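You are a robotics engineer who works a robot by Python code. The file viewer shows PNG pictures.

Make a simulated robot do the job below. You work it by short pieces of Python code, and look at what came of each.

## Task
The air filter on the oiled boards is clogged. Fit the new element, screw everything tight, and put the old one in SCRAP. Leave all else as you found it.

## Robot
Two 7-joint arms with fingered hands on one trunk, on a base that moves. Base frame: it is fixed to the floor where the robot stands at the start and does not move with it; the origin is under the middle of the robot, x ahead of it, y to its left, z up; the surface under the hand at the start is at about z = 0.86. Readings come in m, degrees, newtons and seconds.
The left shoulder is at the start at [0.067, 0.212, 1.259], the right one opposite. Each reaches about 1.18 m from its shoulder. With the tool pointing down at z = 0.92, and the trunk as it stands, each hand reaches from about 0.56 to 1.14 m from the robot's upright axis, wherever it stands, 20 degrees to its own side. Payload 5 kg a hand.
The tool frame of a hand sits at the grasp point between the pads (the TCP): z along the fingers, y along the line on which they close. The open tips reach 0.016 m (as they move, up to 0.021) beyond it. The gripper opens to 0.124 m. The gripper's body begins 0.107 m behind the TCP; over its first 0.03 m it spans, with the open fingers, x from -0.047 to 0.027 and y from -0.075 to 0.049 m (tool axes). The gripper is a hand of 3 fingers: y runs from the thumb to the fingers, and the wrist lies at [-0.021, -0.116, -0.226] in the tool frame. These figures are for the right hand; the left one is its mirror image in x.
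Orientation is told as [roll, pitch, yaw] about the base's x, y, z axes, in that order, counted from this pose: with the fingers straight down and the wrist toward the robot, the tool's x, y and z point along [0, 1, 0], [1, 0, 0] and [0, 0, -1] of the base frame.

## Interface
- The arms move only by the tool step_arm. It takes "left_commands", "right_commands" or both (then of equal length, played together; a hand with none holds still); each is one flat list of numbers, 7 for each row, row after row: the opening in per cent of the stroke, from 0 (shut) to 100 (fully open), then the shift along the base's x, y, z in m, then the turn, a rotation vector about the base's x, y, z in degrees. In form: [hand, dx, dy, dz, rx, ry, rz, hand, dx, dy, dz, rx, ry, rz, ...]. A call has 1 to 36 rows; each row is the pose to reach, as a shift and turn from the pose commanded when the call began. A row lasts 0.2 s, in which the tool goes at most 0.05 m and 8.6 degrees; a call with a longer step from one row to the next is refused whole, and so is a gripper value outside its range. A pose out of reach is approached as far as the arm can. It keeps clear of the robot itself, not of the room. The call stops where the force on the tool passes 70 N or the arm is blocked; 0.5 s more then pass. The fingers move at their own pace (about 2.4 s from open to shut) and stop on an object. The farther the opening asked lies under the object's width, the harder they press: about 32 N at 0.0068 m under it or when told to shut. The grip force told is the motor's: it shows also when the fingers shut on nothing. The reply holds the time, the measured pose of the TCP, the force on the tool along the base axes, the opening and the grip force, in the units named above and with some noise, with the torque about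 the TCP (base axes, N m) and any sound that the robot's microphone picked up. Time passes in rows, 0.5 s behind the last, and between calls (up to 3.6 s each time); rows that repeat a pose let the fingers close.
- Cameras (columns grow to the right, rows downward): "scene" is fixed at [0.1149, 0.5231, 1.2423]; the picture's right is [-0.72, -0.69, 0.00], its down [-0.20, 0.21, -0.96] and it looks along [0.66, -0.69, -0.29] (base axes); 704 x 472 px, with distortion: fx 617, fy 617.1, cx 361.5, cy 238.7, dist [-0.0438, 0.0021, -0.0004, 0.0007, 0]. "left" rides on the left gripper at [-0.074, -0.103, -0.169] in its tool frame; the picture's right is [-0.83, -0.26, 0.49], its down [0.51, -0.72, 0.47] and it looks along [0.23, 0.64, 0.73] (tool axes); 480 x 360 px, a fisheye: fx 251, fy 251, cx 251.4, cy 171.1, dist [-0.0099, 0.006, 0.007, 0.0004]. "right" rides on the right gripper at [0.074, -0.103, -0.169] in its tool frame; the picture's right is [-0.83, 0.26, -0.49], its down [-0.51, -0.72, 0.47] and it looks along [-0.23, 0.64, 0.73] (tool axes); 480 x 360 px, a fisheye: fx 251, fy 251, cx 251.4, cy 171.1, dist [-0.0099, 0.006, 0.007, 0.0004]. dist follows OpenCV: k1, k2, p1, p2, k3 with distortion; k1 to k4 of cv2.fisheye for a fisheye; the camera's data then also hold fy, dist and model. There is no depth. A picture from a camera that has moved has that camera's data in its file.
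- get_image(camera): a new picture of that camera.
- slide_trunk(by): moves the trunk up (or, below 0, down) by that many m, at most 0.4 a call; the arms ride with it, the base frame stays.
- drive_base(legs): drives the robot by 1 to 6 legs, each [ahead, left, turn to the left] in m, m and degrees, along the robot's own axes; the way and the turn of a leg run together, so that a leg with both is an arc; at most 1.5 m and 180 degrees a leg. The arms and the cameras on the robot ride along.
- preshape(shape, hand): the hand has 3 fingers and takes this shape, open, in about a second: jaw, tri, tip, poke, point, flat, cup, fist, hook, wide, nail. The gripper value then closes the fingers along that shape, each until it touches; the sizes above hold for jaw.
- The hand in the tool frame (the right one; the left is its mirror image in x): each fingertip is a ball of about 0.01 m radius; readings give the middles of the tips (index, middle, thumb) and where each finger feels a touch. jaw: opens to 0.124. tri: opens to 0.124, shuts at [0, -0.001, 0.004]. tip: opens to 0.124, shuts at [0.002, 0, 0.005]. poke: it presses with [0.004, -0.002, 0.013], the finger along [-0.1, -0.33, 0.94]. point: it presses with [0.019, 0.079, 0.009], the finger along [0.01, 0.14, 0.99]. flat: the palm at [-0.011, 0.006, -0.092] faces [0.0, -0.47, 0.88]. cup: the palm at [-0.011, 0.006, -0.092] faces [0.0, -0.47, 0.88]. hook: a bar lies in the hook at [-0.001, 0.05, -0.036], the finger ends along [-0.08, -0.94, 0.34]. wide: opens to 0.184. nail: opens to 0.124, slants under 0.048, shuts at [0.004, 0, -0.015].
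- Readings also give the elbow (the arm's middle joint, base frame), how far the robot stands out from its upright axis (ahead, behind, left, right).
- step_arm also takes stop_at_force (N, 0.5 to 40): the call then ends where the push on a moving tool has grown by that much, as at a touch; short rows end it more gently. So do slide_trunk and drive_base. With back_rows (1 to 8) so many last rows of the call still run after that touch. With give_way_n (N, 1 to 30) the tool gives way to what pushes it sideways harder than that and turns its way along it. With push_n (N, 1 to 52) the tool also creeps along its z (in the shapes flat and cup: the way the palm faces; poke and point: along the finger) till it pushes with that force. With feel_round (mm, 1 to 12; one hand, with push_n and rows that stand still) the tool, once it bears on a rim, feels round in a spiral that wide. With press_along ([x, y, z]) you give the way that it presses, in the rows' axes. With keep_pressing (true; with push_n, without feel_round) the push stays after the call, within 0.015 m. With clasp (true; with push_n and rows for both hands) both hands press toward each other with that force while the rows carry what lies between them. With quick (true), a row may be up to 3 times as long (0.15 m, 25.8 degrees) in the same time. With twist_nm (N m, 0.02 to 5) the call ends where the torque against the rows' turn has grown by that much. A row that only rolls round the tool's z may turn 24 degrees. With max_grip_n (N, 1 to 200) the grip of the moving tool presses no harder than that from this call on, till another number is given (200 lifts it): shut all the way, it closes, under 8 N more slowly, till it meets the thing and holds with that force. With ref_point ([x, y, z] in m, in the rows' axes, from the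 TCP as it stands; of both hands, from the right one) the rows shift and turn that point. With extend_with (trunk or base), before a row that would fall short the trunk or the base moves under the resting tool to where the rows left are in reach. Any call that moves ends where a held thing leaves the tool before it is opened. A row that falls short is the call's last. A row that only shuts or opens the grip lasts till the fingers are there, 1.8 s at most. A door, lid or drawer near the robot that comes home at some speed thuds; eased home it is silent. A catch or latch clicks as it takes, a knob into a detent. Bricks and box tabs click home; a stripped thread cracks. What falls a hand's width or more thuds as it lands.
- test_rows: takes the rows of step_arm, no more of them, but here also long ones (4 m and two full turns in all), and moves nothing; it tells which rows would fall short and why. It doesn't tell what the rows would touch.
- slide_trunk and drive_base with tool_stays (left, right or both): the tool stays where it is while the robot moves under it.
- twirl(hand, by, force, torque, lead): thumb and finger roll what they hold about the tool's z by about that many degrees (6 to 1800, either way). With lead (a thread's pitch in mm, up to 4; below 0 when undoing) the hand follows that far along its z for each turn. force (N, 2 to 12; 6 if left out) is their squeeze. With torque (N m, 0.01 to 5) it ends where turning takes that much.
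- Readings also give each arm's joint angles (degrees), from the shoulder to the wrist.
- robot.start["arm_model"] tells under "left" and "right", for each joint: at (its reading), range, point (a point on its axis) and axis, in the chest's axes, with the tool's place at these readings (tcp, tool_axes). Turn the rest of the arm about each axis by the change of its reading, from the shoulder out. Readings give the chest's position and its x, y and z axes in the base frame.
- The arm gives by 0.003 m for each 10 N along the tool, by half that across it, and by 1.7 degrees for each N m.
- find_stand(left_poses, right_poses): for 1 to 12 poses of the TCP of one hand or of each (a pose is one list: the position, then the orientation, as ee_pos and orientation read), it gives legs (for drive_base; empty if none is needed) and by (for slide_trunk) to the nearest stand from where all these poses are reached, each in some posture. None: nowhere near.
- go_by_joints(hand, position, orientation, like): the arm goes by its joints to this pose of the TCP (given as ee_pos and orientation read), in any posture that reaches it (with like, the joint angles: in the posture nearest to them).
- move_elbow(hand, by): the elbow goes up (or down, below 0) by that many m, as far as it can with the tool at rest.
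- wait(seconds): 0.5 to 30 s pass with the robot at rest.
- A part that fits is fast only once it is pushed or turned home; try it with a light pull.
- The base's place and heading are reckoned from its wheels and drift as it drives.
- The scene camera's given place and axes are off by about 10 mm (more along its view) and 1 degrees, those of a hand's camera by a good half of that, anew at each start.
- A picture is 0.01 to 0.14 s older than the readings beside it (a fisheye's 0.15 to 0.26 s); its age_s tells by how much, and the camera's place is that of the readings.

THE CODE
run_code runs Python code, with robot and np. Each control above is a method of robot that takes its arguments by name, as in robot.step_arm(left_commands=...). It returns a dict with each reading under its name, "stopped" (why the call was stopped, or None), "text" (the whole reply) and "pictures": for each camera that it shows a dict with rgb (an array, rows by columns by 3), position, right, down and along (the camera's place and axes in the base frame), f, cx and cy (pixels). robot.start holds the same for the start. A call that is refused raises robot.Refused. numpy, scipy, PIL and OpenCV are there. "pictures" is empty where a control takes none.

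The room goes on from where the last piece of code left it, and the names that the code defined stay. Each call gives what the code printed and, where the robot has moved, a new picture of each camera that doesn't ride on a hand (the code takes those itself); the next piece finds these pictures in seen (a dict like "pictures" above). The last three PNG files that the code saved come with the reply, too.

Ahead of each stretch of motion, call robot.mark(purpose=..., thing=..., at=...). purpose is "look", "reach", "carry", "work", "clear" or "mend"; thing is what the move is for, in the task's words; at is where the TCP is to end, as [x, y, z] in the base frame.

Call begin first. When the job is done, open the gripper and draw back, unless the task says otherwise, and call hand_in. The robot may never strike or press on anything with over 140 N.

Request:
begin()

```text
The code runs in /workdir/runs/start0.
clock: 0.0
left_ee_pos: [0.7797, 0.2915, 1.0694]
left_orientation: [0.0, 0.0, 0.0]
left_ft_force: [0.6, -0.3, 0.3]
left_torque: [-0.02, 0.0, -0.01]
left_gripper_width: 0.1237
left_grasp_force: 0.1
left_shape: jaw
left_fingertips: [[-0.0089, 0.071, 0.0045], [0.016, 0.0707, 0.0051], [-0.0008, -0.0717, 0.0011]]
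left_joint angles: [67.4, 20.0, -3.8, 107.0, 21.5, -109.5, 9.7]
left_elbow: [0.3947, 0.3729, 0.9445]
right_ee_pos: [0.7192, -0.2422, 1.1591]
right_orientation: [0.0, -0.1, 0.0]
right_ft_force: [0.0, -0.5, 0.6]
right_torque: [-0.01, -0.02, -0.05]
right_gripper_width: 0.1237
right_grasp_force: 0.2
right_shape: jaw
right_fingertips: [[0.01, 0.0712, 0.0046], [-0.0162, 0.0718, 0.0051], [-0.0002, -0.0723, 0.0022]]
right_joint angles: [94.1, 51.8, -46.0, 115.5, -122.0, 96.9, -131.8]
right_elbow: [0.3717, -0.5743, 1.1647]
trunk travel left (down, up): [-0.452, 0.112]
robot x, y, heading: [0.0006, 0.0031, -0.0]
stands out: [0.875, 0.26, 0.45, 0.667]
chest position: [0.0497, -0.0004, 1.2664]
chest axes: [[0.9025, 0.0, -0.4307], [0.0, 1.0, 0.0], [0.4307, 0.0, 0.9025]]
at 0 s; pictures: scene
```

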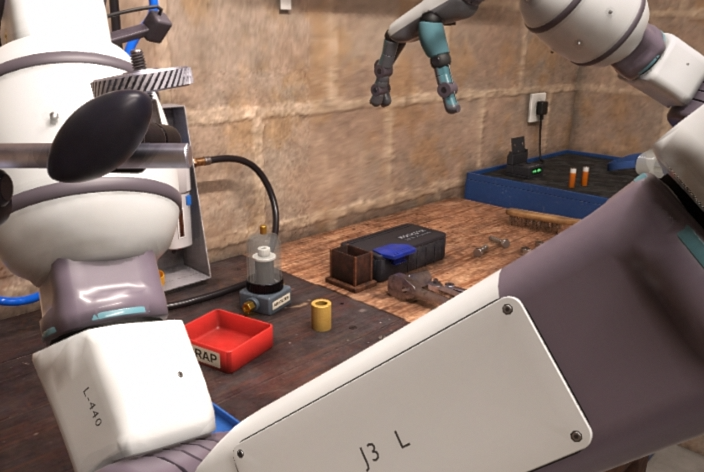

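```python
from PIL import Image
import cv2, json
print(robot.start.keys())
def save(p,name,scale=1,crop=None):
    im=Image.fromarray(p['rgb'])
    if crop: im=im.crop(crop)
    if scale!=1: im=im.resize((int(im.width*scale),int(im.height*scale)),Image.LANCZOS)
    im.save(name)
P={}
for c in ['scene','left','right']:
    r=robot.get_image(camera=c)
    P[c]=r['pictures'][c]
    print(c,{k:v for k,v in P[c].items() if k!='rgb'})
print(r.keys()); print(r['text'])
save(P['scene'],'s.png',4,(150,200,420,400))
save(P['left'],'l.png',2); save(P['right'],'r.png',2)
print(robot.start['arm_model'])
```

```text
dict_keys(['stopped', 'text', 'clock', 'left_ee_pos', 'left_orientation', 'left_ft_force', 'left_torque', 'left_gripper_width', 'left_grasp_force', 'left_shape', 'left_fingertips', 'left_joint angles', 'left_elbow', 'right_ee_pos', 'right_orientation', 'right_ft_force', 'right_torque', 'right_gripper_width', 'right_grasp_force', 'right_shape', 'right_fingertips', 'right_joint angles', 'right_elbow', 'trunk travel left (down, up)', 'robot x, y, heading', 'stands out', 'chest position', 'chest axes', 'pictures', 'arm_model'])
scene {'position': array([0.1149, 0.5231, 1.2423]), 'right': array([-0.7219, -0.692 ,  0.    ]), 'down': array([-0.2022,  0.211 , -0.9563]), 'along': array([ 0.6618, -0.6904, -0.2922]), 'f': 617.0, 'cx': 361.5, 'cy': 238.7, 'fy': 617.1, 'dist': array([-0.0438,  0.0021, -0.0004,  0.0007,  0.    ]), 'model': 'radial', 'age_s': 0.032}
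left {'position': array([0.6766, 0.2181, 1.2391]), 'right': array([-0.2621, -0.8306, -0.4915]), 'down': array([-0.7219,  0.5067, -0.4713]), 'along': array([ 0.6404,  0.2313, -0.7323]), 'f': 251.0, 'cx': 251.4, 'cy': 171.1, 'fy': 251.0, 'dist': array([-0.0099,  0.006 ,  0.007 ,  0.0004]), 'model': 'fisheye', 'age_s': 0.23}
right {'position': array([ 0.6162, -0.167 ,  1.3272]), 'right': array([ 0.2625, -0.8299,  0.4923]), 'down': array([-0.7212, -0.5077, -0.4714]), 'along': array([ 0.6412, -0.2313, -0.7318]), 'f': 251.0, 'cx': 251.4, 'cy': 171.1, 'fy': 251.0, 'dist': array([-0.0099,  0.006 ,  0.007 ,  0.0004]), 'model': 'fisheye', 'age_s': 0.213}
dict_keys(['stopped', 'text', 'taken', 'pictures'])
taken
{'left': {'at': [67.45, 19.99, -3.81, 106.96, 21.5, -109.48, 9.75], 'range': [[-66.0, 170.0], [-23.0, 147.0], [-147.0, 147.0], [2.0, 144.0], [-164.0, 164.0], [-115.0, 115.0], [-172.0, 172.0]], 'point': [[0.02, 0.1279, 0.0], [0.02, 0.2117, 0.0], [0.1445, 0.2608, -0.0517], [0.4497, 0.3731, -0.1397], [0.5025, 0.3616, -0.0043], [0.5424, 0.3137, 0.2895], [0.5912, 0.3137, 0.2641]], 'axis': [[0.0, -1.0, 0.0], [0.3836, 0.0, 0.9235], [-0.8678, -0.3419, 0.3604], [0.2896, -0.9376, -0.1923], [-0.133, 0.1595, -0.9782], [-0.078, -0.9856, -0.1501], [-0.8871, 0.0, 0.4616]], 'slides': [False, False, False, False, False, False, False], 'tcp': [0.7441, 0.2924, 0.1358], 'tool_axes': [[-0.0001, 1.0, -0.0001], [0.9025, 0.0001, 0.4307], [0.4307, 0.0, -0.9025]]}, 'right': {'at': [94.08, 51.77, -45.99, 115.49, -122.03, 96.93, -131.85], 'range': [[-66.0, 170.0], [-23.0, 147.0], [-147.0, 147.0], [2.0, 144.0], [-164.0, 164.0], [-115.0, 115.0], [-172.0, 172.0]], 'point': [[0.02, -0.128, 0.0], [0.02, -0.2117, 0.0], [0.1086, -0.3245, 0.0063], [0.3337, -0.5716, 0.0474], [0.3897, -0.4856, 0.151], [0.4493,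 -0.2635, 0.3441], [0.4981, -0.2635, 0.3187]], 'axis': [[0.0, -1.0, 0.0], [0.0712, 0.0, -0.9975], [0.6172, -0.7856, 0.0441], [-0.5956, -0.4299, 0.6786], [0.1985, 0.7398, 0.6429], [-0.3439, 0.6668, -0.6611], [0.8872, 0.0, -0.4615]], 'slides': [False, False, False, False, False, False, False], 'tcp': [0.651, -0.2421, 0.1904], 'tool_axes': [[-0.0002, 1.0, -0.0004], [0.9024, 0.0004, 0.4308], [0.4308, -0.0002, -0.9024]]}}
at 0 s; pictures: s.png, l.png, r.png
```

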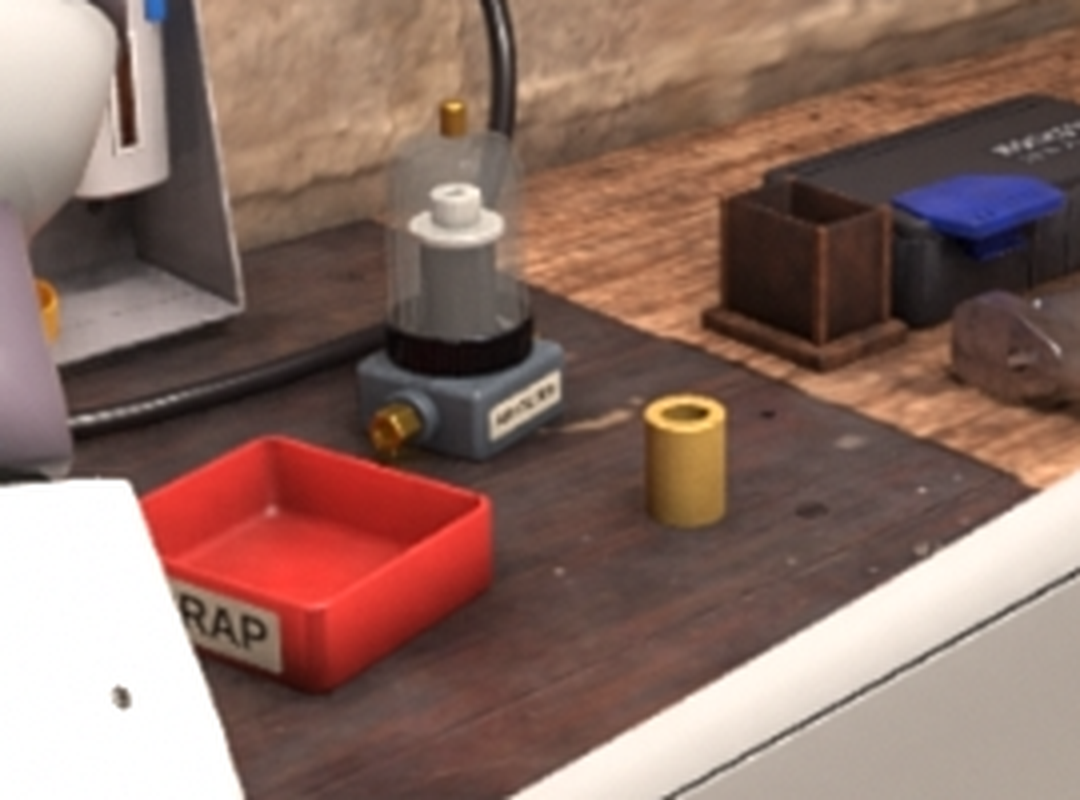

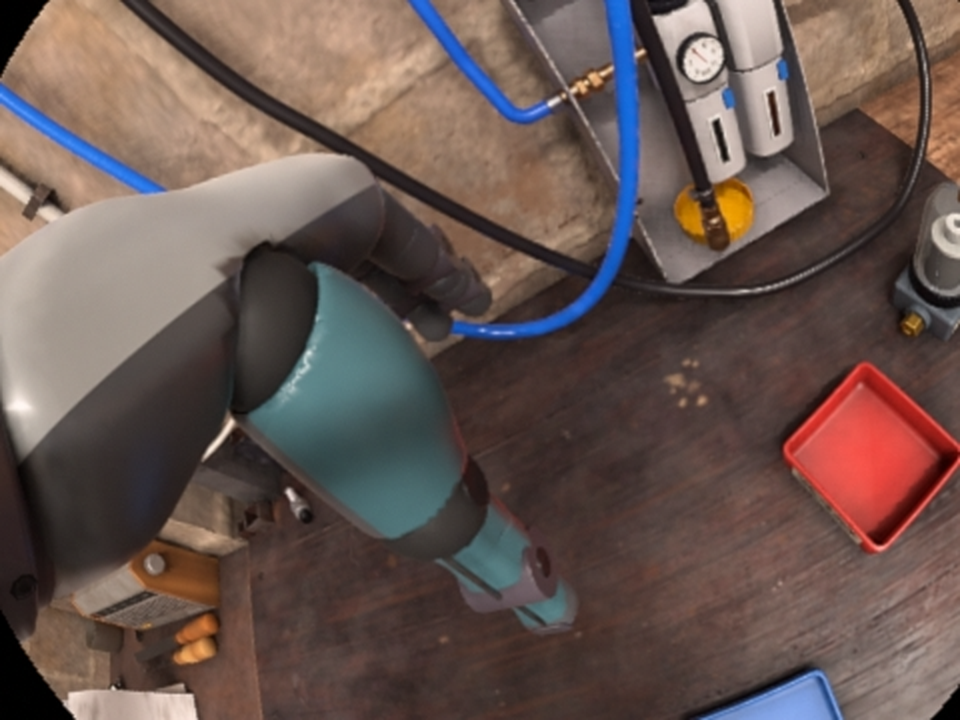

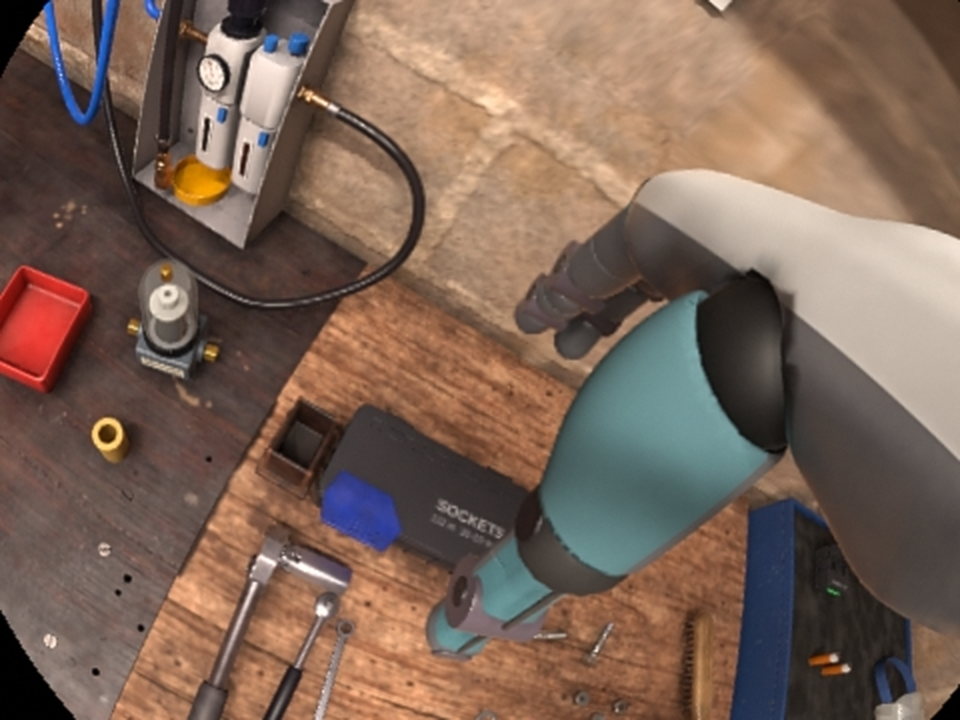

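```python
def ray(p,u,v):
    K=np.array([[p['f'],0,p['cx']],[0,p['fy'],p['cy']],[0,0,1]])
    pt=np.array([[[u,v]]],float)
    if p['model']=='fisheye': n=cv2.fisheye.undistortPoints(pt,K,np.array(p['dist'],float))[0,0]
    else: n=cv2.undistortPoints(pt,K,np.array(p['dist'],float))[0,0]
    d=n[0]*p['right']+n[1]*p['down']+p['along']
    return np.array(p['position']),d/np.linalg.norm(d)
def proj(p,X):
    X=np.atleast_2d(X)-p['position']
    c=np.stack([X@p['right'],X@p['down'],X@p['along']],1)
    K=np.array([[p['f'],0,p['cx']],[0,p['fy'],p['cy']],[0,0,1]])
    if p['model']=='fisheye': return cv2.fisheye.projectPoints(c[None],np.zeros(3),np.zeros(3),K,np.array(p['dist'],float))[0][0]
    return cv2.projectPoints(c,np.zeros(3),np.zeros(3),K,np.array(p['dist'],float))[0][:,0]
def onz(p,u,v,z):
    o,d=ray(p,u,v); return o+d*(z-o[2])/d[2]
def tri(*obs):
    A=np.zeros((3,3));b=np.zeros(3);R=[]
    for p,u,v in obs:
        o,d=ray(p,u,v);M=np.eye(3)-np.outer(d,d);A+=M;b+=M@o;R.append((o,M))
    X=np.linalg.solve(A,b)
    return X.round(4),[round(float(np.linalg.norm(M@(X-o))),4) for o,M in R]
from PIL import ImageDraw
def zoom(p,name,box,scale,step=10,pts=None):
    rgb=p['rgb'] if isinstance(p,dict) else p
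    im=Image.fromarray(rgb).crop(box); im=im.resize((im.width*scale,im.height*scale),Image.BICUBIC)
    d=ImageDraw.Draw(im)
    for u in range((box[0]//step+1)*step,box[2],step):
        x=(u-box[0]+.5)*scale; d.line([x,0,x,8],fill='yellow'); d.text((x+2,8),str(u),fill='yellow')
    for v in range((box[1]//step+1)*step,box[3],step):
        y=(v-box[1]+.5)*scale; d.line([0,y,8,y],fill='yellow'); d.text((10,y-5),str(v),fill='yellow')
    if pts is not None:
        for u,v in pts:
            x=(u-box[0]+.5)*scale;y=(v-box[1]+.5)*scale
            d.ellipse([x-1.5,y-1.5,x+1.5,y+1.5],fill='lime')
    im.save(name)
def avg(c,n=6):
    ps=[robot.get_image(camera=c)['pictures'][c] for i in range(n)]
    p=dict(ps[-1]); p['rgb']=np.mean([q['rgb'].astype(float) for q in ps],0).round().astype(np.uint8)
    for k in ['position','right','down','along']: p[k]=np.mean([q[k] for q in ps],0)
    return p
S0=avg('scene');L0=avg('left');R0=avg('right')
zoom(S0,'s.png',(225,215,345,340),8)
zoom(R0,'r.png',(0,115,125,245),8)
zoom(L0,'l.png',(380,80,480,290),5)
```

```text
at 0 s; pictures: s.png, r.png, l.png
```

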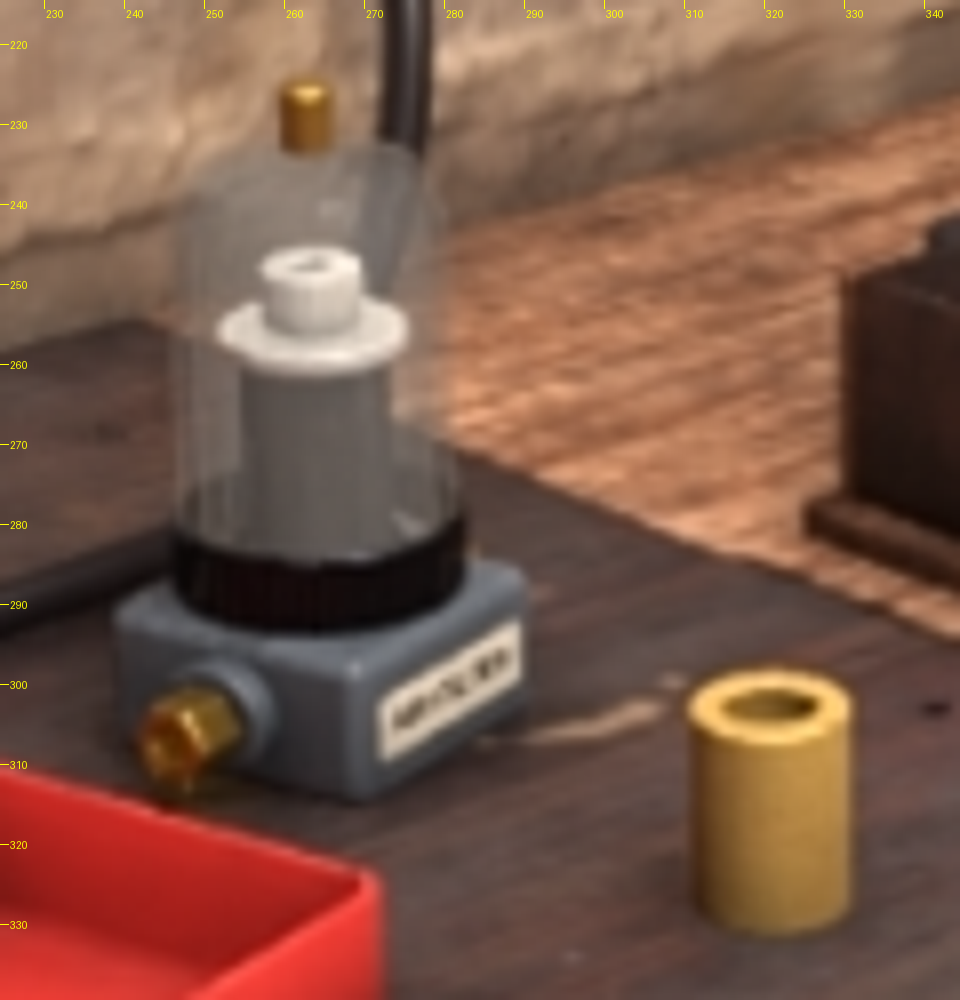

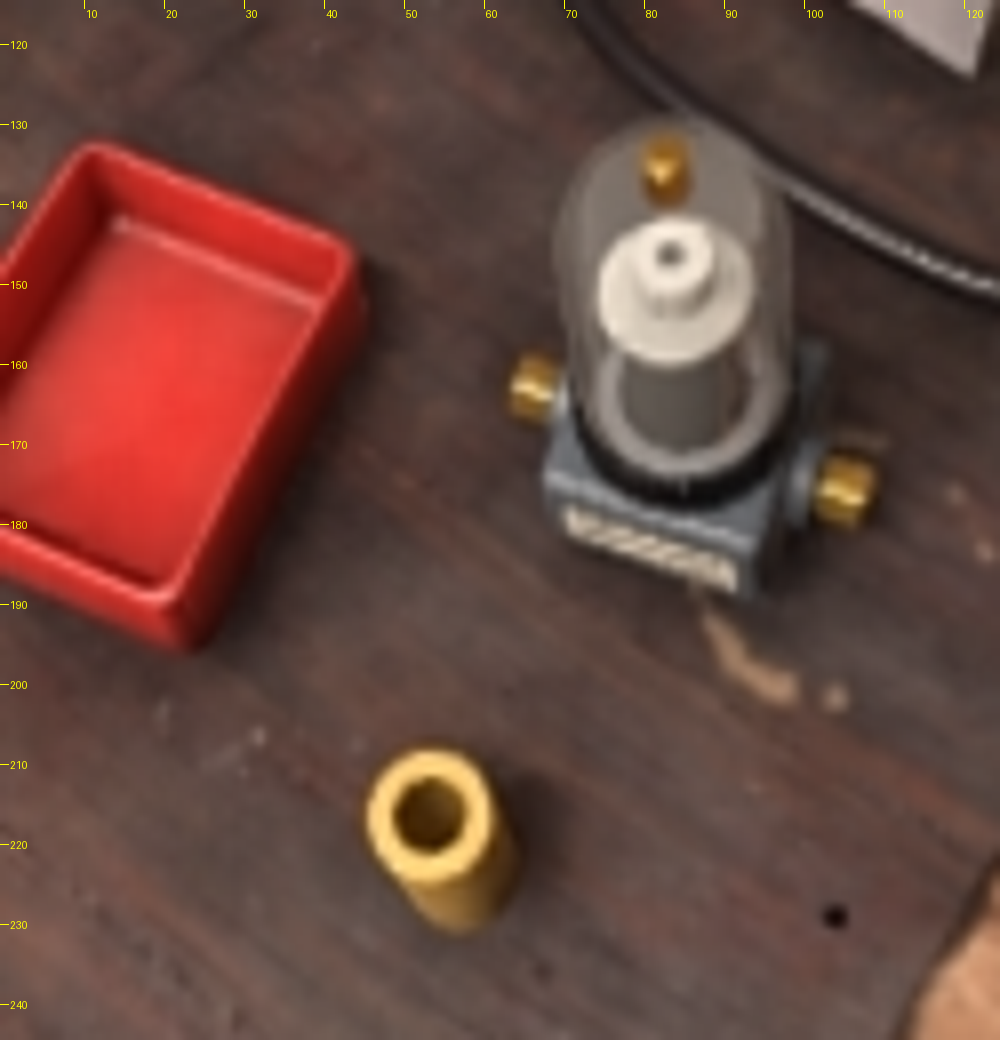

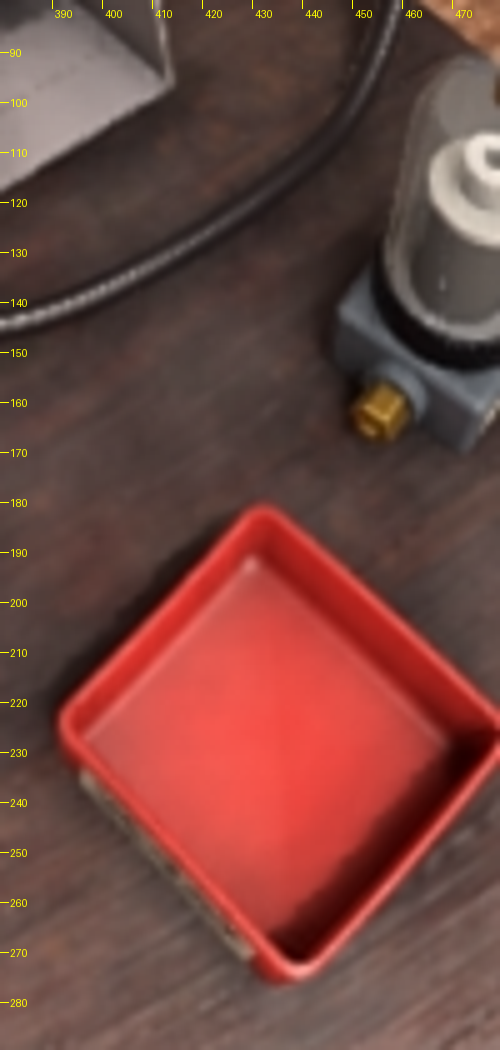

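```python
print('nut top',tri((S0,263.3,247.4),(R0,83.2,146.3),(L0,477.5,110.7)), tri((S0,263.3,247.4),(R0,83.2,146.3)),tri((R0,83.2,146.3),(L0,477.5,110.7)))
print('drain top',tri((S0,262.7,225.5),(R0,82.7,134.5)))
print('new top',tri((S0,320.6,302.7),(R0,53.2,216.3)))
print('port L',tri((S0,246,307.5),(R0,64,162.5),(L0,454.5,163)))
print('tray far-right corner',tri((S0,271,324.5),(R0,20.5,190),(L0,439,274)))
print('tray c2',tri((R0,43,145.5),(L0,481,226)))
print('tray c3',tri((R0,11,133),(L0,432,181.5)))
print('plate corner',tri((R0,121,124),(L0,414,97.5),(S0,210.5,278)))
print('hole', tri((S0,341.3,303),(R0,103.8,229)))
for z in (0.85,0.86,0.87):
    print(z,onz(S0,321,326.8,z),onz(R0,56.5,223,z),onz(S0,269,314.3,z), onz(L0,472.5,169,z))
zoom(S0,'s.png',(130,280,350,472),5,step=20)
zoom(L0,'l.png',(240,160,480,360),4,step=20)
```

```text
nut top (array([0.7964, 0.0013, 0.9714]), [0.011, 0.0081, 0.0079]) (array([0.798 , 0.0055, 0.966 ]), [0.0082, 0.0082]) (array([ 0.7918, -0.0043,  0.9748]), [0.0048, 0.0048])
drain top (array([0.7982, 0.005 , 0.9985]), [0.008, 0.008])
new top (array([ 0.6861, -0.005 ,  0.9106]), [0.0094, 0.0094])
port L (array([0.7839, 0.0441, 0.8955]), [0.0127, 0.0092, 0.0103])
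tray far-right corner (array([0.679 , 0.1064, 0.8962]), [0.0234, 0.027, 0.0368])
tray c2 (array([0.7209, 0.0723, 0.9521]), [0.0344, 0.0344])
tray c3 (array([0.743 , 0.1166, 0.9801]), [0.0142, 0.0142])
plate corner (array([0.9292, 0.0077, 0.8902]), [0.0076, 0.0096, 0.0134])
hole (array([ 0.7262, -0.0846,  0.8744]), [0.0102, 0.0102])
0.85 [ 0.73717877 -0.03916819  0.85      ] [ 0.68121121 -0.00227016  0.85      ] [ 0.82885251 -0.01375845  0.85      ] [ 0.77385311 -0.01193792  0.85      ]
0.86 [ 0.72131645 -0.02483558  0.86      ] [ 0.67984886 -0.00572216  0.86      ] [ 8.10653367e-01 -7.35559191e-05  8.60000000e-01] [ 0.77135368 -0.00602586  0.86      ]
0.87 [ 0.70545413 -0.01050297  0.87      ] [ 0.67848652 -0.00917417  0.87      ] [0.79245422 0.01361134 0.87      ] [ 7.68854238e-01 -1.13813299e-04  8.70000000e-01]
at 0 s; pictures: s.png, l.png
```

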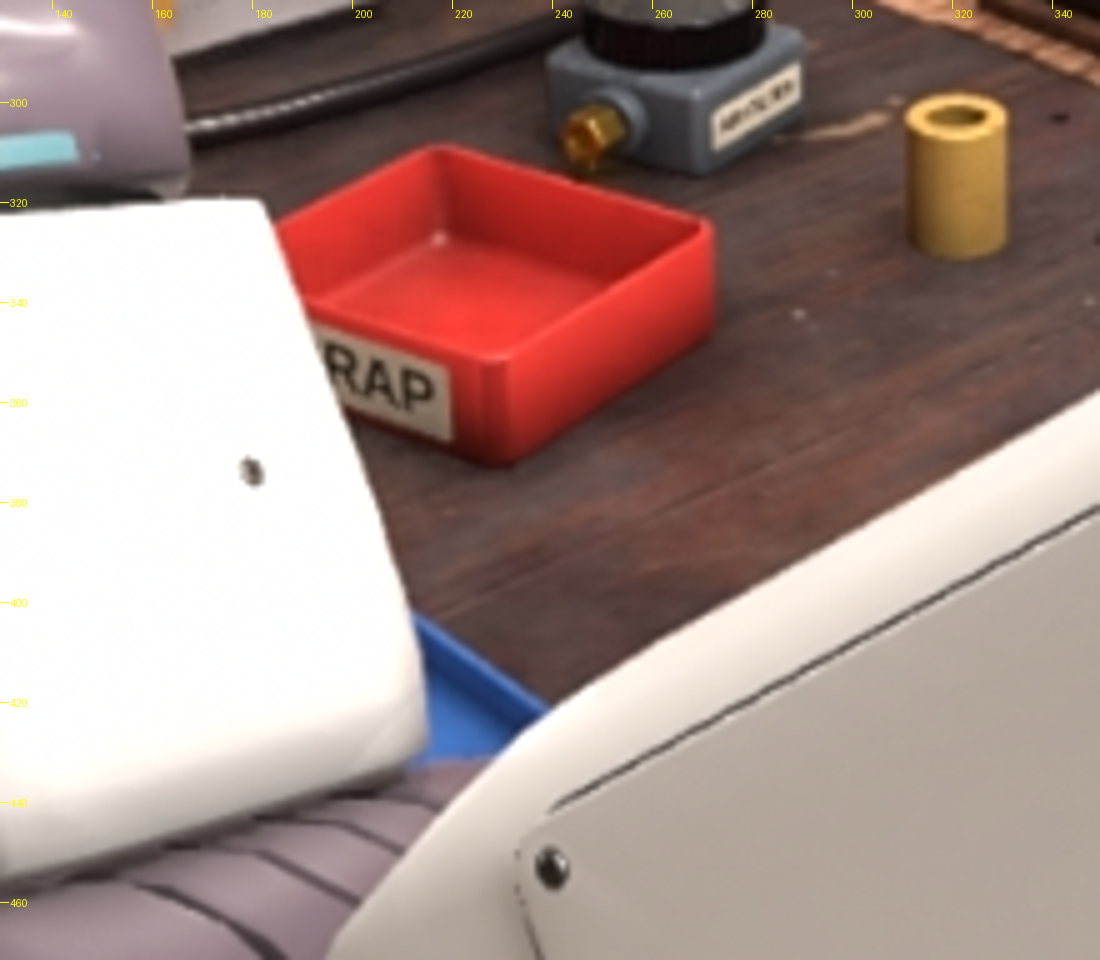

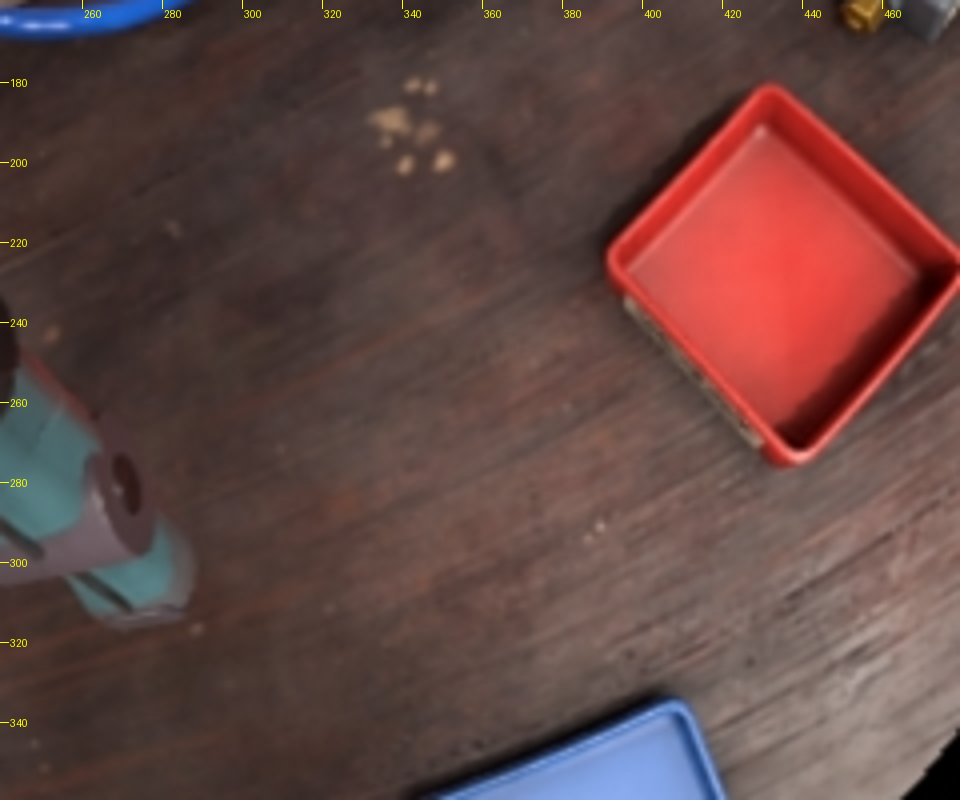

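```python
from scipy.spatial.transform import Rotation as Rot
R0m=np.array([[0,1,0],[1,0,0],[0,0,-1]],float).T
def toolR(ori): return Rot.from_euler('xyz',ori,degrees=True).as_matrix()@R0m
st=robot.start
tipsR=np.array(st['right_ee_pos'])+np.array(st['right_fingertips'])@toolR(st['right_orientation']).T
tipsL=np.array(st['left_ee_pos'])+np.array(st['left_fingertips'])@toolR(st['left_orientation']).T
print(tipsR,proj(S0,tipsR),proj(R0,tipsR),proj(L0,tipsL))
zoom(S0,'s.png',(350,40,480,130),8,pts=proj(S0,tipsR))
zoom(R0,'r.png',(190,110,340,345),5,pts=proj(R0,tipsR))
zoom(R0,'r2.png',(0,0,220,360),4,step=20)
```

```text
[[ 0.79040792 -0.2322      1.15462427]
 [ 0.79100879 -0.2584      1.15412532]
 [ 0.64690395 -0.2424      1.15677382]] [[383.21453195 107.26144312]
 [393.57587226 106.54098062]
 [460.52293233 111.37856135]] [[266.1307833  160.02766526]
 [286.44944106 172.94102469]
 [232.91904332 305.49539024]] [[237.99496404 160.34501712]
 [218.86673818 173.22700817]
 [272.9241507  303.20001242]]
at 0 s; pictures: s.png, r.png, r2.png
```

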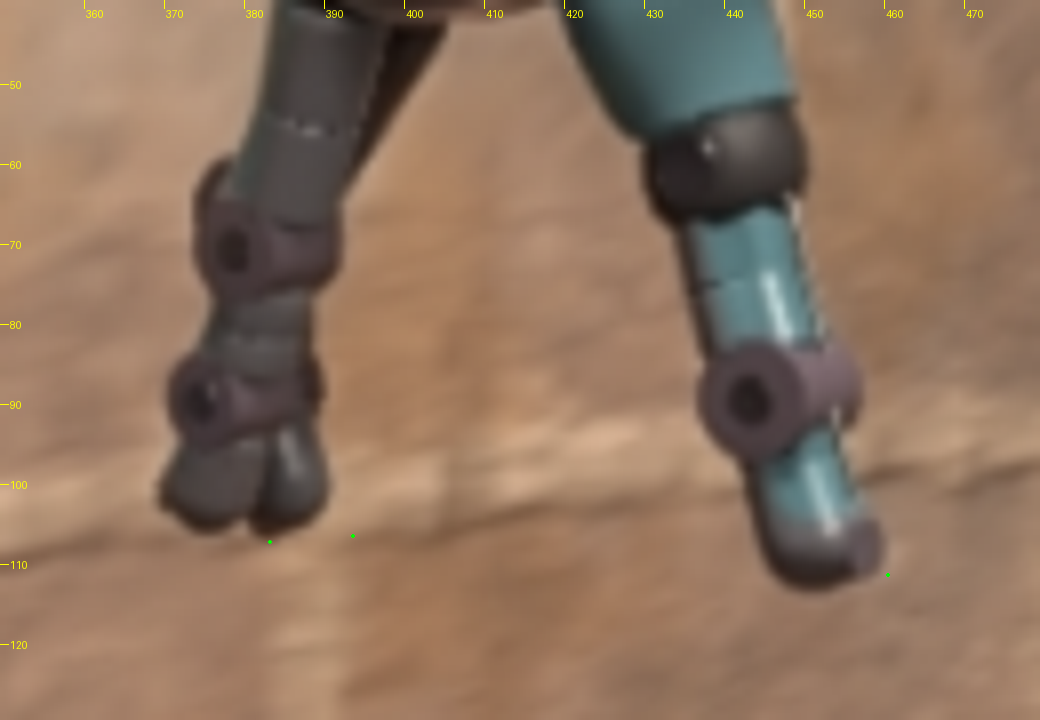

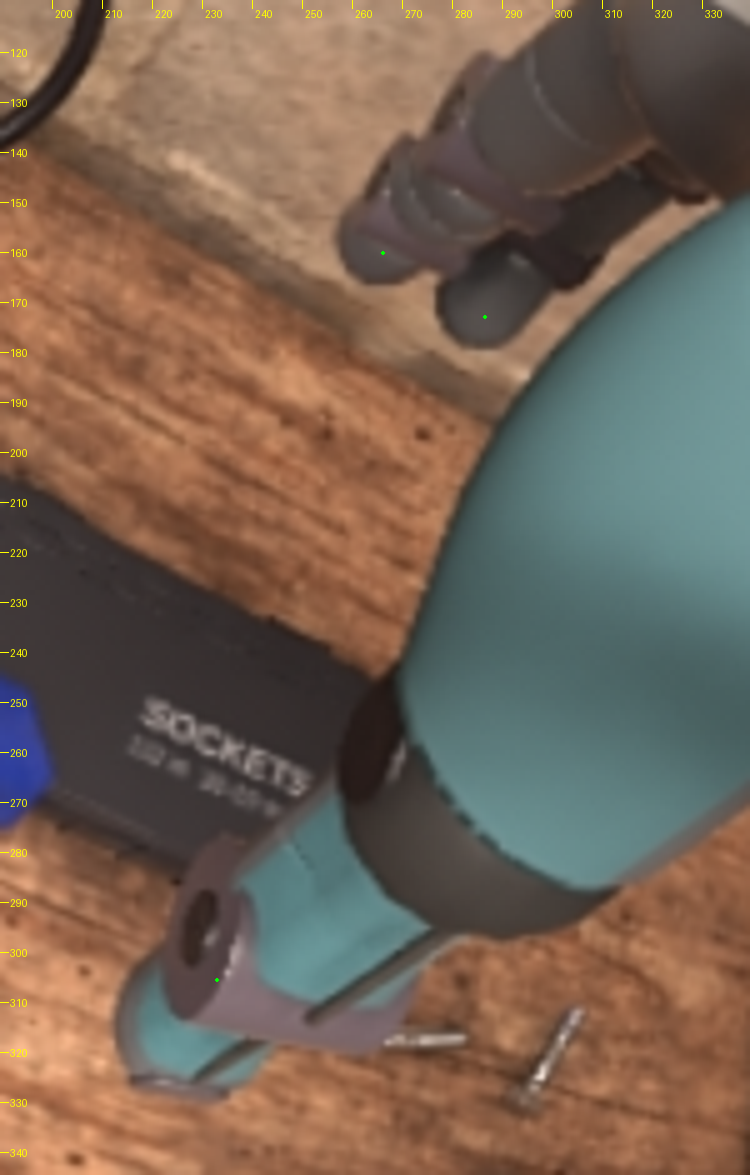

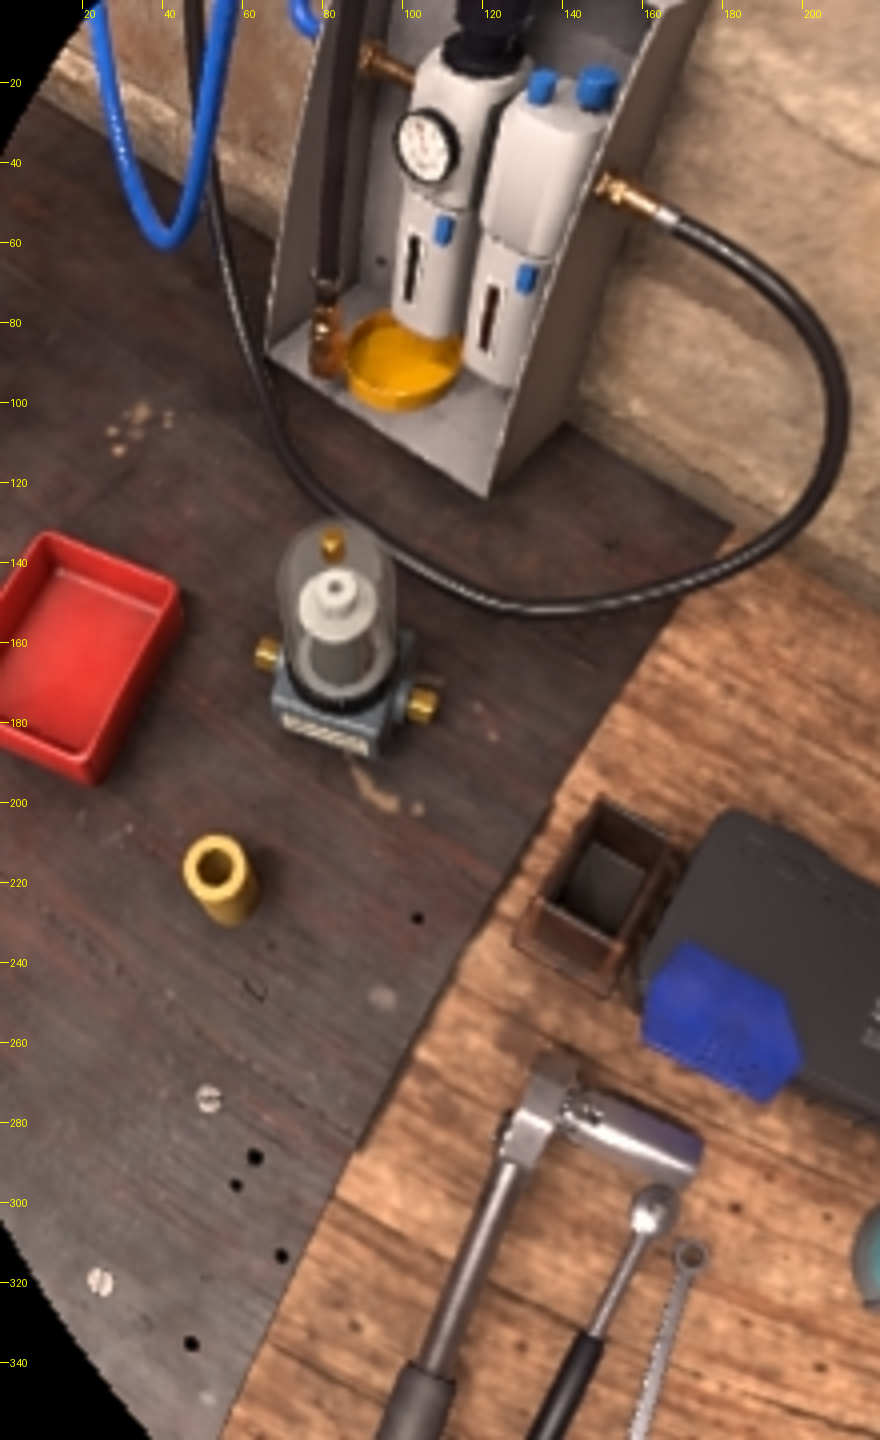

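```python
zoom(S0,'s.png',(150,130,480,360),4,step=20)
zoom(L0,'l.png',(260,0,480,220),5,step=20)
zoom(R0,'r2.png',(0,0,200,160),6,step=20)
```

```text
at 0 s; pictures: s.png, l.png, r2.png
```

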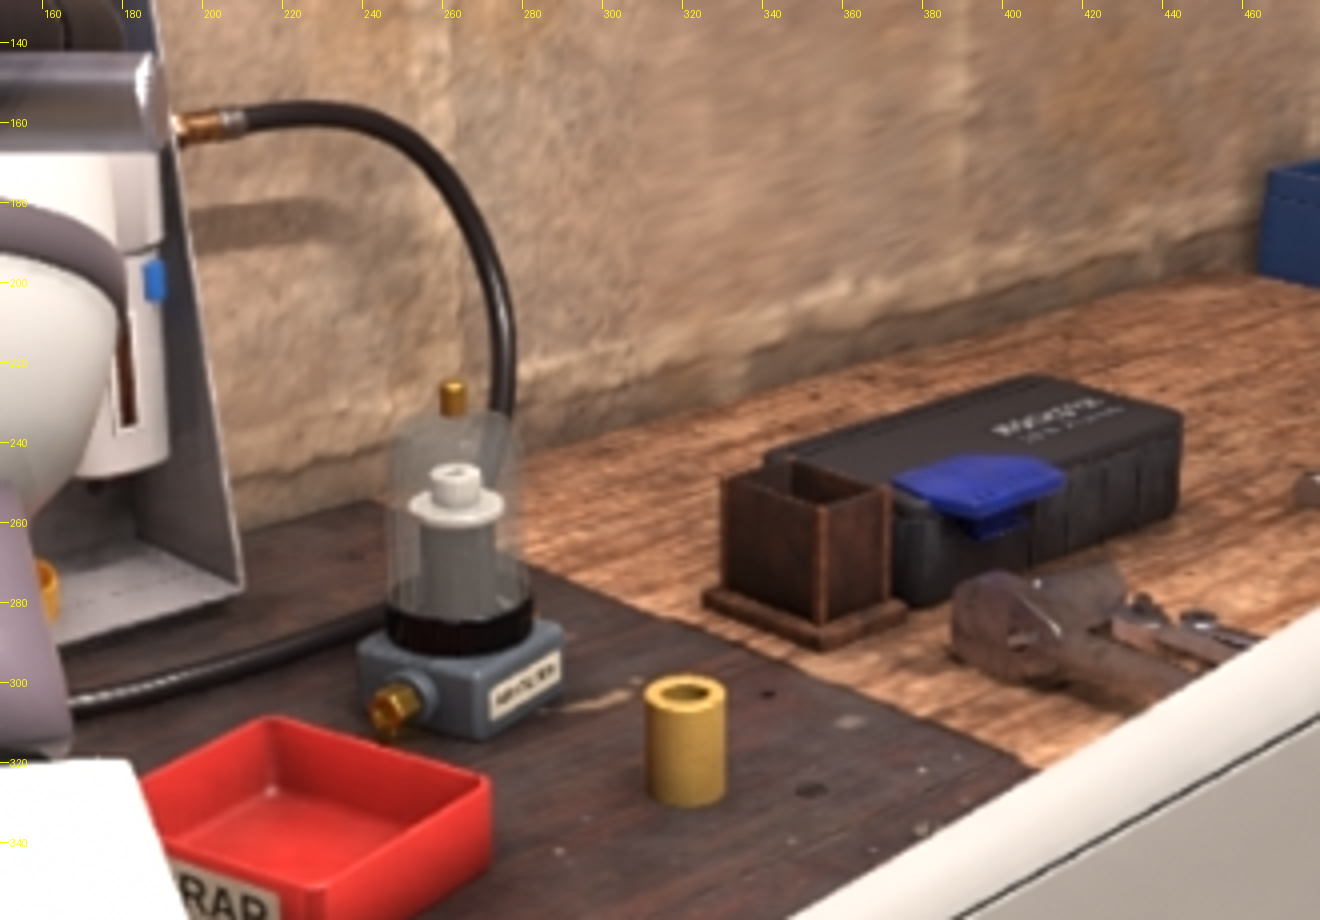

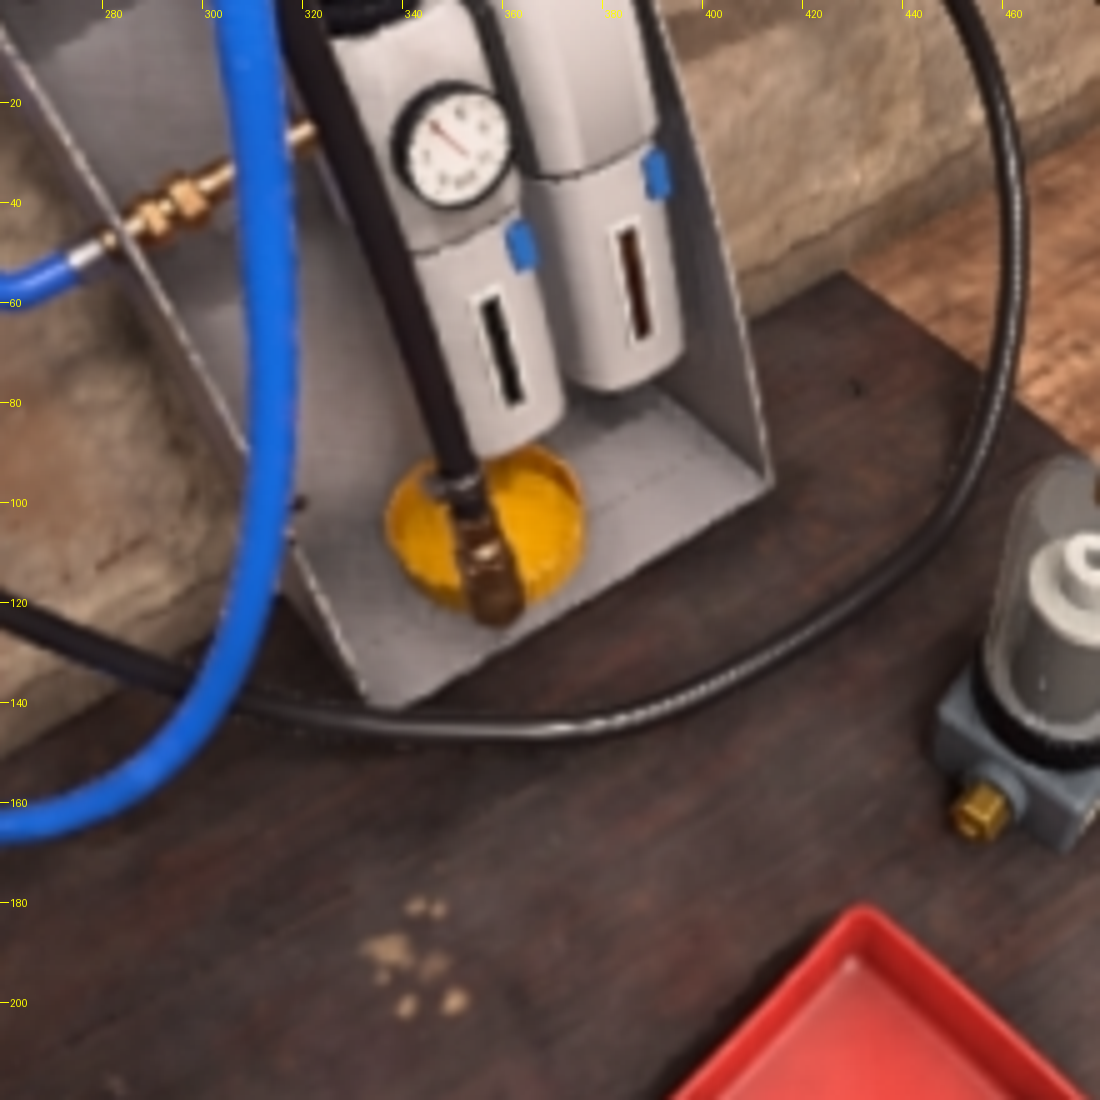

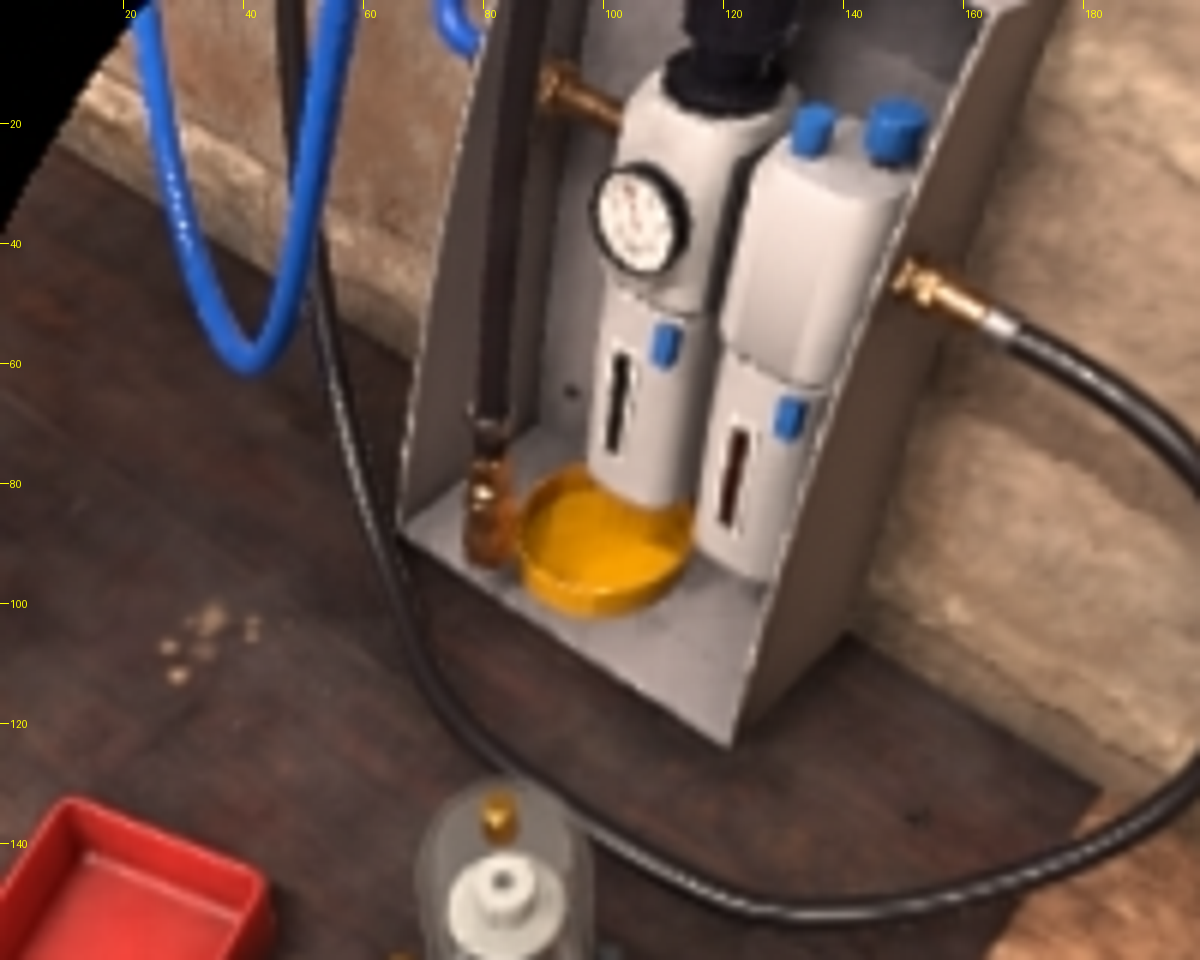

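```python
from scipy.optimize import least_squares
S0['cam']='scene';L0['cam']='left';R0['cam']='right'
CAL={c:np.zeros(6) for c in ['scene','left','right']}
def cor(p,c=None):
    c=CAL[p['cam']] if c is None else c
    M=np.stack([p['right'],p['down'],p['along']],1)
    U,_,Vt=np.linalg.svd(M); M=U@Vt
    q=dict(p); q['position']=p['position']+M@c[:3]
    M2=M@Rot.from_rotvec(c[3:]).as_matrix()
    q['right'],q['down'],q['along']=M2.T
    return q
OBS={
'nut':[(S0,263.3,247.4),(R0,83.2,146.3),(L0,477.5,110.7)],
'drain':[(S0,262.7,225.5),(R0,82.7,134.5)],
'new':[(S0,320.6,302.7),(R0,53.2,216.3)],
'tr1':[(S0,270.8,324.3),(R0,20.7,189.7),(L0,480.5,226)],
'tr2':[(S0,217.3,309.3),(R0,43,145.5),(L0,432,181.8)],
'tr3':[(R0,11,133),(L0,392,224)],
'tr4':[(S0,229,351.3),(L0,439,274)],
'pl1':[(R0,121,124),(L0,414,97.3),(S0,210.3,277.3)],
'T_hole':[(S0,341.3,303),(R0,103.8,229)],
'T_spot':[(S0,308.5,299.8),(R0,103.8,201.5)],
'T_spot2':[(S0,361.8,309.8),(R0,95,248.7)],
'T_corner':[(S0,241.5,254.3),(R0,183,131),(L0,428.5,53.3)],
'T_d1':[(R0,29,112),(L0,350.3,199.7)],
'T_d2':[(R0,27.3,107.2),(L0,340.7,200.7)],
'T_d3':[(R0,152,135.8),(L0,430.7,77)],
'blue2':[(R0,131,69),(L0,390.7,34.3),(S0,188,199.5)],
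'blue1':[(R0,110.3,56.8),(L0,363.7,48.5)],
'gauge':[(R0,105.5,36),(L0,351,29)],
'ferr':[(R0,166,53),(S0,207.5,160)],
'box':[(R0,150.7,239.5),(S0,355,256)],
}
del OBS['box']
KNOWN=[(S0,tipsR[0],375.7,99.7,1.0),(S0,tipsR[1],384.7,100.3,1.0),(S0,tipsR[2],451.3,106.3,1.5),
       (R0,tipsR[0],265.5,157.8,1.5),(R0,tipsR[1],285.5,170.3,1.5)]
def BA(verbose=True,ztab=(0.86,0.005)):
    names=list(OBS); cams=list(CAL)
    X0=[tri(*[(cor(p),u,v) for p,u,v in OBS[n]])[0] for n in names]
    x0=np.r_[np.concatenate([CAL[c] for c in cams]),0.86,np.ravel(X0)]
    def f(x,det=False):
        C={c:x[6*i:6*i+6] for i,c in enumerate(cams)}; zt=x[18]; X=x[19:].reshape(-1,3); r=[];D={}
        cache={}
        def cc(p):
            if id(p) not in cache: cache[id(p)]=cor(p,C[p['cam']])
            return cache[id(p)]
        for c in cams:
            s=1 if c=='scene' else 0.6
            r+=list(C[c][:3]/(np.array([.006,.006,.01])*s))+list(C[c][3:]/np.radians(0.7*s))
        r.append((zt-ztab[0])/ztab[1])
        for n,Xi in zip(names,X):
            D[n]=[]
            for p,u,v in OBS[n]:
                e=proj(cc(p),Xi)[0]-[u,v]; r+=list(e/0.6); D[n].append(e.round(1).tolist())
            if n.startswith('T_'): r.append((Xi[2]-zt)/0.0005)
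        for i,(p,Xi,u,v,s) in enumerate(KNOWN):
            e=proj(cc(p),Xi)[0]-[u,v]; r+=list(e/s); D['k%d'%i]=e.round(1).tolist()
        return D if det else np.array(r)
    s=least_squares(f,x0,loss='soft_l1',f_scale=2,x_scale=0.01)
    x=s.x
    for i,c in enumerate(cams): CAL[c]=x[6*i:6*i+6]
    PT=dict(zip(names,x[19:].reshape(-1,3)));D=f(x,True)
    cov=np.linalg.inv(s.jac.T@s.jac); sd=np.sqrt(np.diag(cov))[19:].reshape(-1,3)
    if verbose:
        for c in cams: print(c,(CAL[c][:3]*1000).round(1),np.degrees(CAL[c][3:]).round(2))
        print('ztab',x[18].round(4))
        for n,q in zip(names,sd): print(n,PT[n].round(4),(q*1000).round(1),D[n])
        print({k:v for k,v in D.items() if k not in PT})
    return PT,x[18]
PT,ZT=BA()
```

```text
scene [ 1.1  1.2 -4.8] [-0.58  0.83 -0.51]
left [ 1.1  4.6 10.1] [-0.59 -0.36  0.04]
right [ 1.2  1.2 13.4] [-0.11  0.15  0.51]
ztab 0.8613
nut [ 0.8026 -0.0055  0.9549] [2.4 2.  2.2] [[-0.3, -0.1], [0.4, -0.2], [0.4, 0.4]]
drain [ 0.8018 -0.006   0.9883] [2.3 2.  2.1] [[0.1, 0.1], [-0.0, -0.1]]
new [ 0.6894 -0.0146  0.8984] [2.3 2.1 2.5] [[-0.0, -0.0], [0.0, 0.1]]
tr1 [0.693  0.0699 0.8925] [2.5 2.4 2.6] [[0.5, 0.1], [-0.2, -0.4], [-0.2, -0.1]]
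tr2 [0.7837 0.092  0.8925] [2.7 2.4 2.7] [[-0.3, -0.2], [-0.2, 0.9], [-0.1, -0.2]]
tr3 [0.7649 0.1734 0.8916] [2.8 2.8 3.3] [[-0.2, 0.2], [-0.1, -0.2]]
tr4 [0.6733 0.1507 0.8911] [2.8 2.7 2.9] [[-0.1, 0.0], [0.2, -0.0]]
pl1 [0.9374 0.0014 0.872 ] [3.3 2.3 2.9] [[-0.2, -0.1], [-0.1, -0.3], [0.2, 0.2]]
T_hole [ 0.7283 -0.0947  0.8613] [2.3 2.  2.6] [[0.0, -0.0], [-0.0, -0.0]]
T_spot [ 0.7735 -0.0676  0.8613] [2.4 2.  2.6] [[-0.0, -0.1], [-0.0, 0.0]]
T_spot2 [ 0.6885 -0.0983  0.8613] [2.2 2.1 2.5] [[0.0, -0.0], [-0.0, -0.0]]
T_corner [ 1.0216 -0.1234  0.8614] [3.8 2.3 2.6] [[0.4, 0.2], [0.0, -0.2], [-0.3, 0.1]]
T_d1 [0.8406 0.2057 0.8613] [3.2 3.1 2.6] [[0.1, -0.3], [0.1, 0.2]]
T_d2 [0.8475 0.2198 0.8613] [3.2 3.2 2.6] [[0.2, -0.2], [0.1, 0.2]]
T_d3 [ 0.9629 -0.0706  0.8613] [3.4 2.3 2.6] [[0.2, -0.3], [0.2, 0.3]]
blue2 [0.9638 0.0164 1.0023] [3.  2.1 2.3] [[-0.0, 0.0], [-0.2, -0.0], [0.2, 0.0]]
blue1 [0.9646 0.0704 1.0026] [3.2 2.4 2.6] [[-0.0, 0.0], [-0.0, -0.0]]
gauge [0.9572 0.0848 1.0481] [3.1 2.4 2.4] [[-0.0, 0.0], [-0.0, -0.0]]
ferr [ 0.9831 -0.0356  1.0578] [3.1 2.  2.2] [[-0.0, 0.9], [-0.4, -0.6]]
{'k0': [-0.9, 1.2], 'k1': [0.4, -0.0], 'k2': [0.2, -0.4], 'k3': [-0.6, -0.2], 'k4': [1.0, 0.8]}
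at 0 s; pictures: none, as the robot has not moved
```

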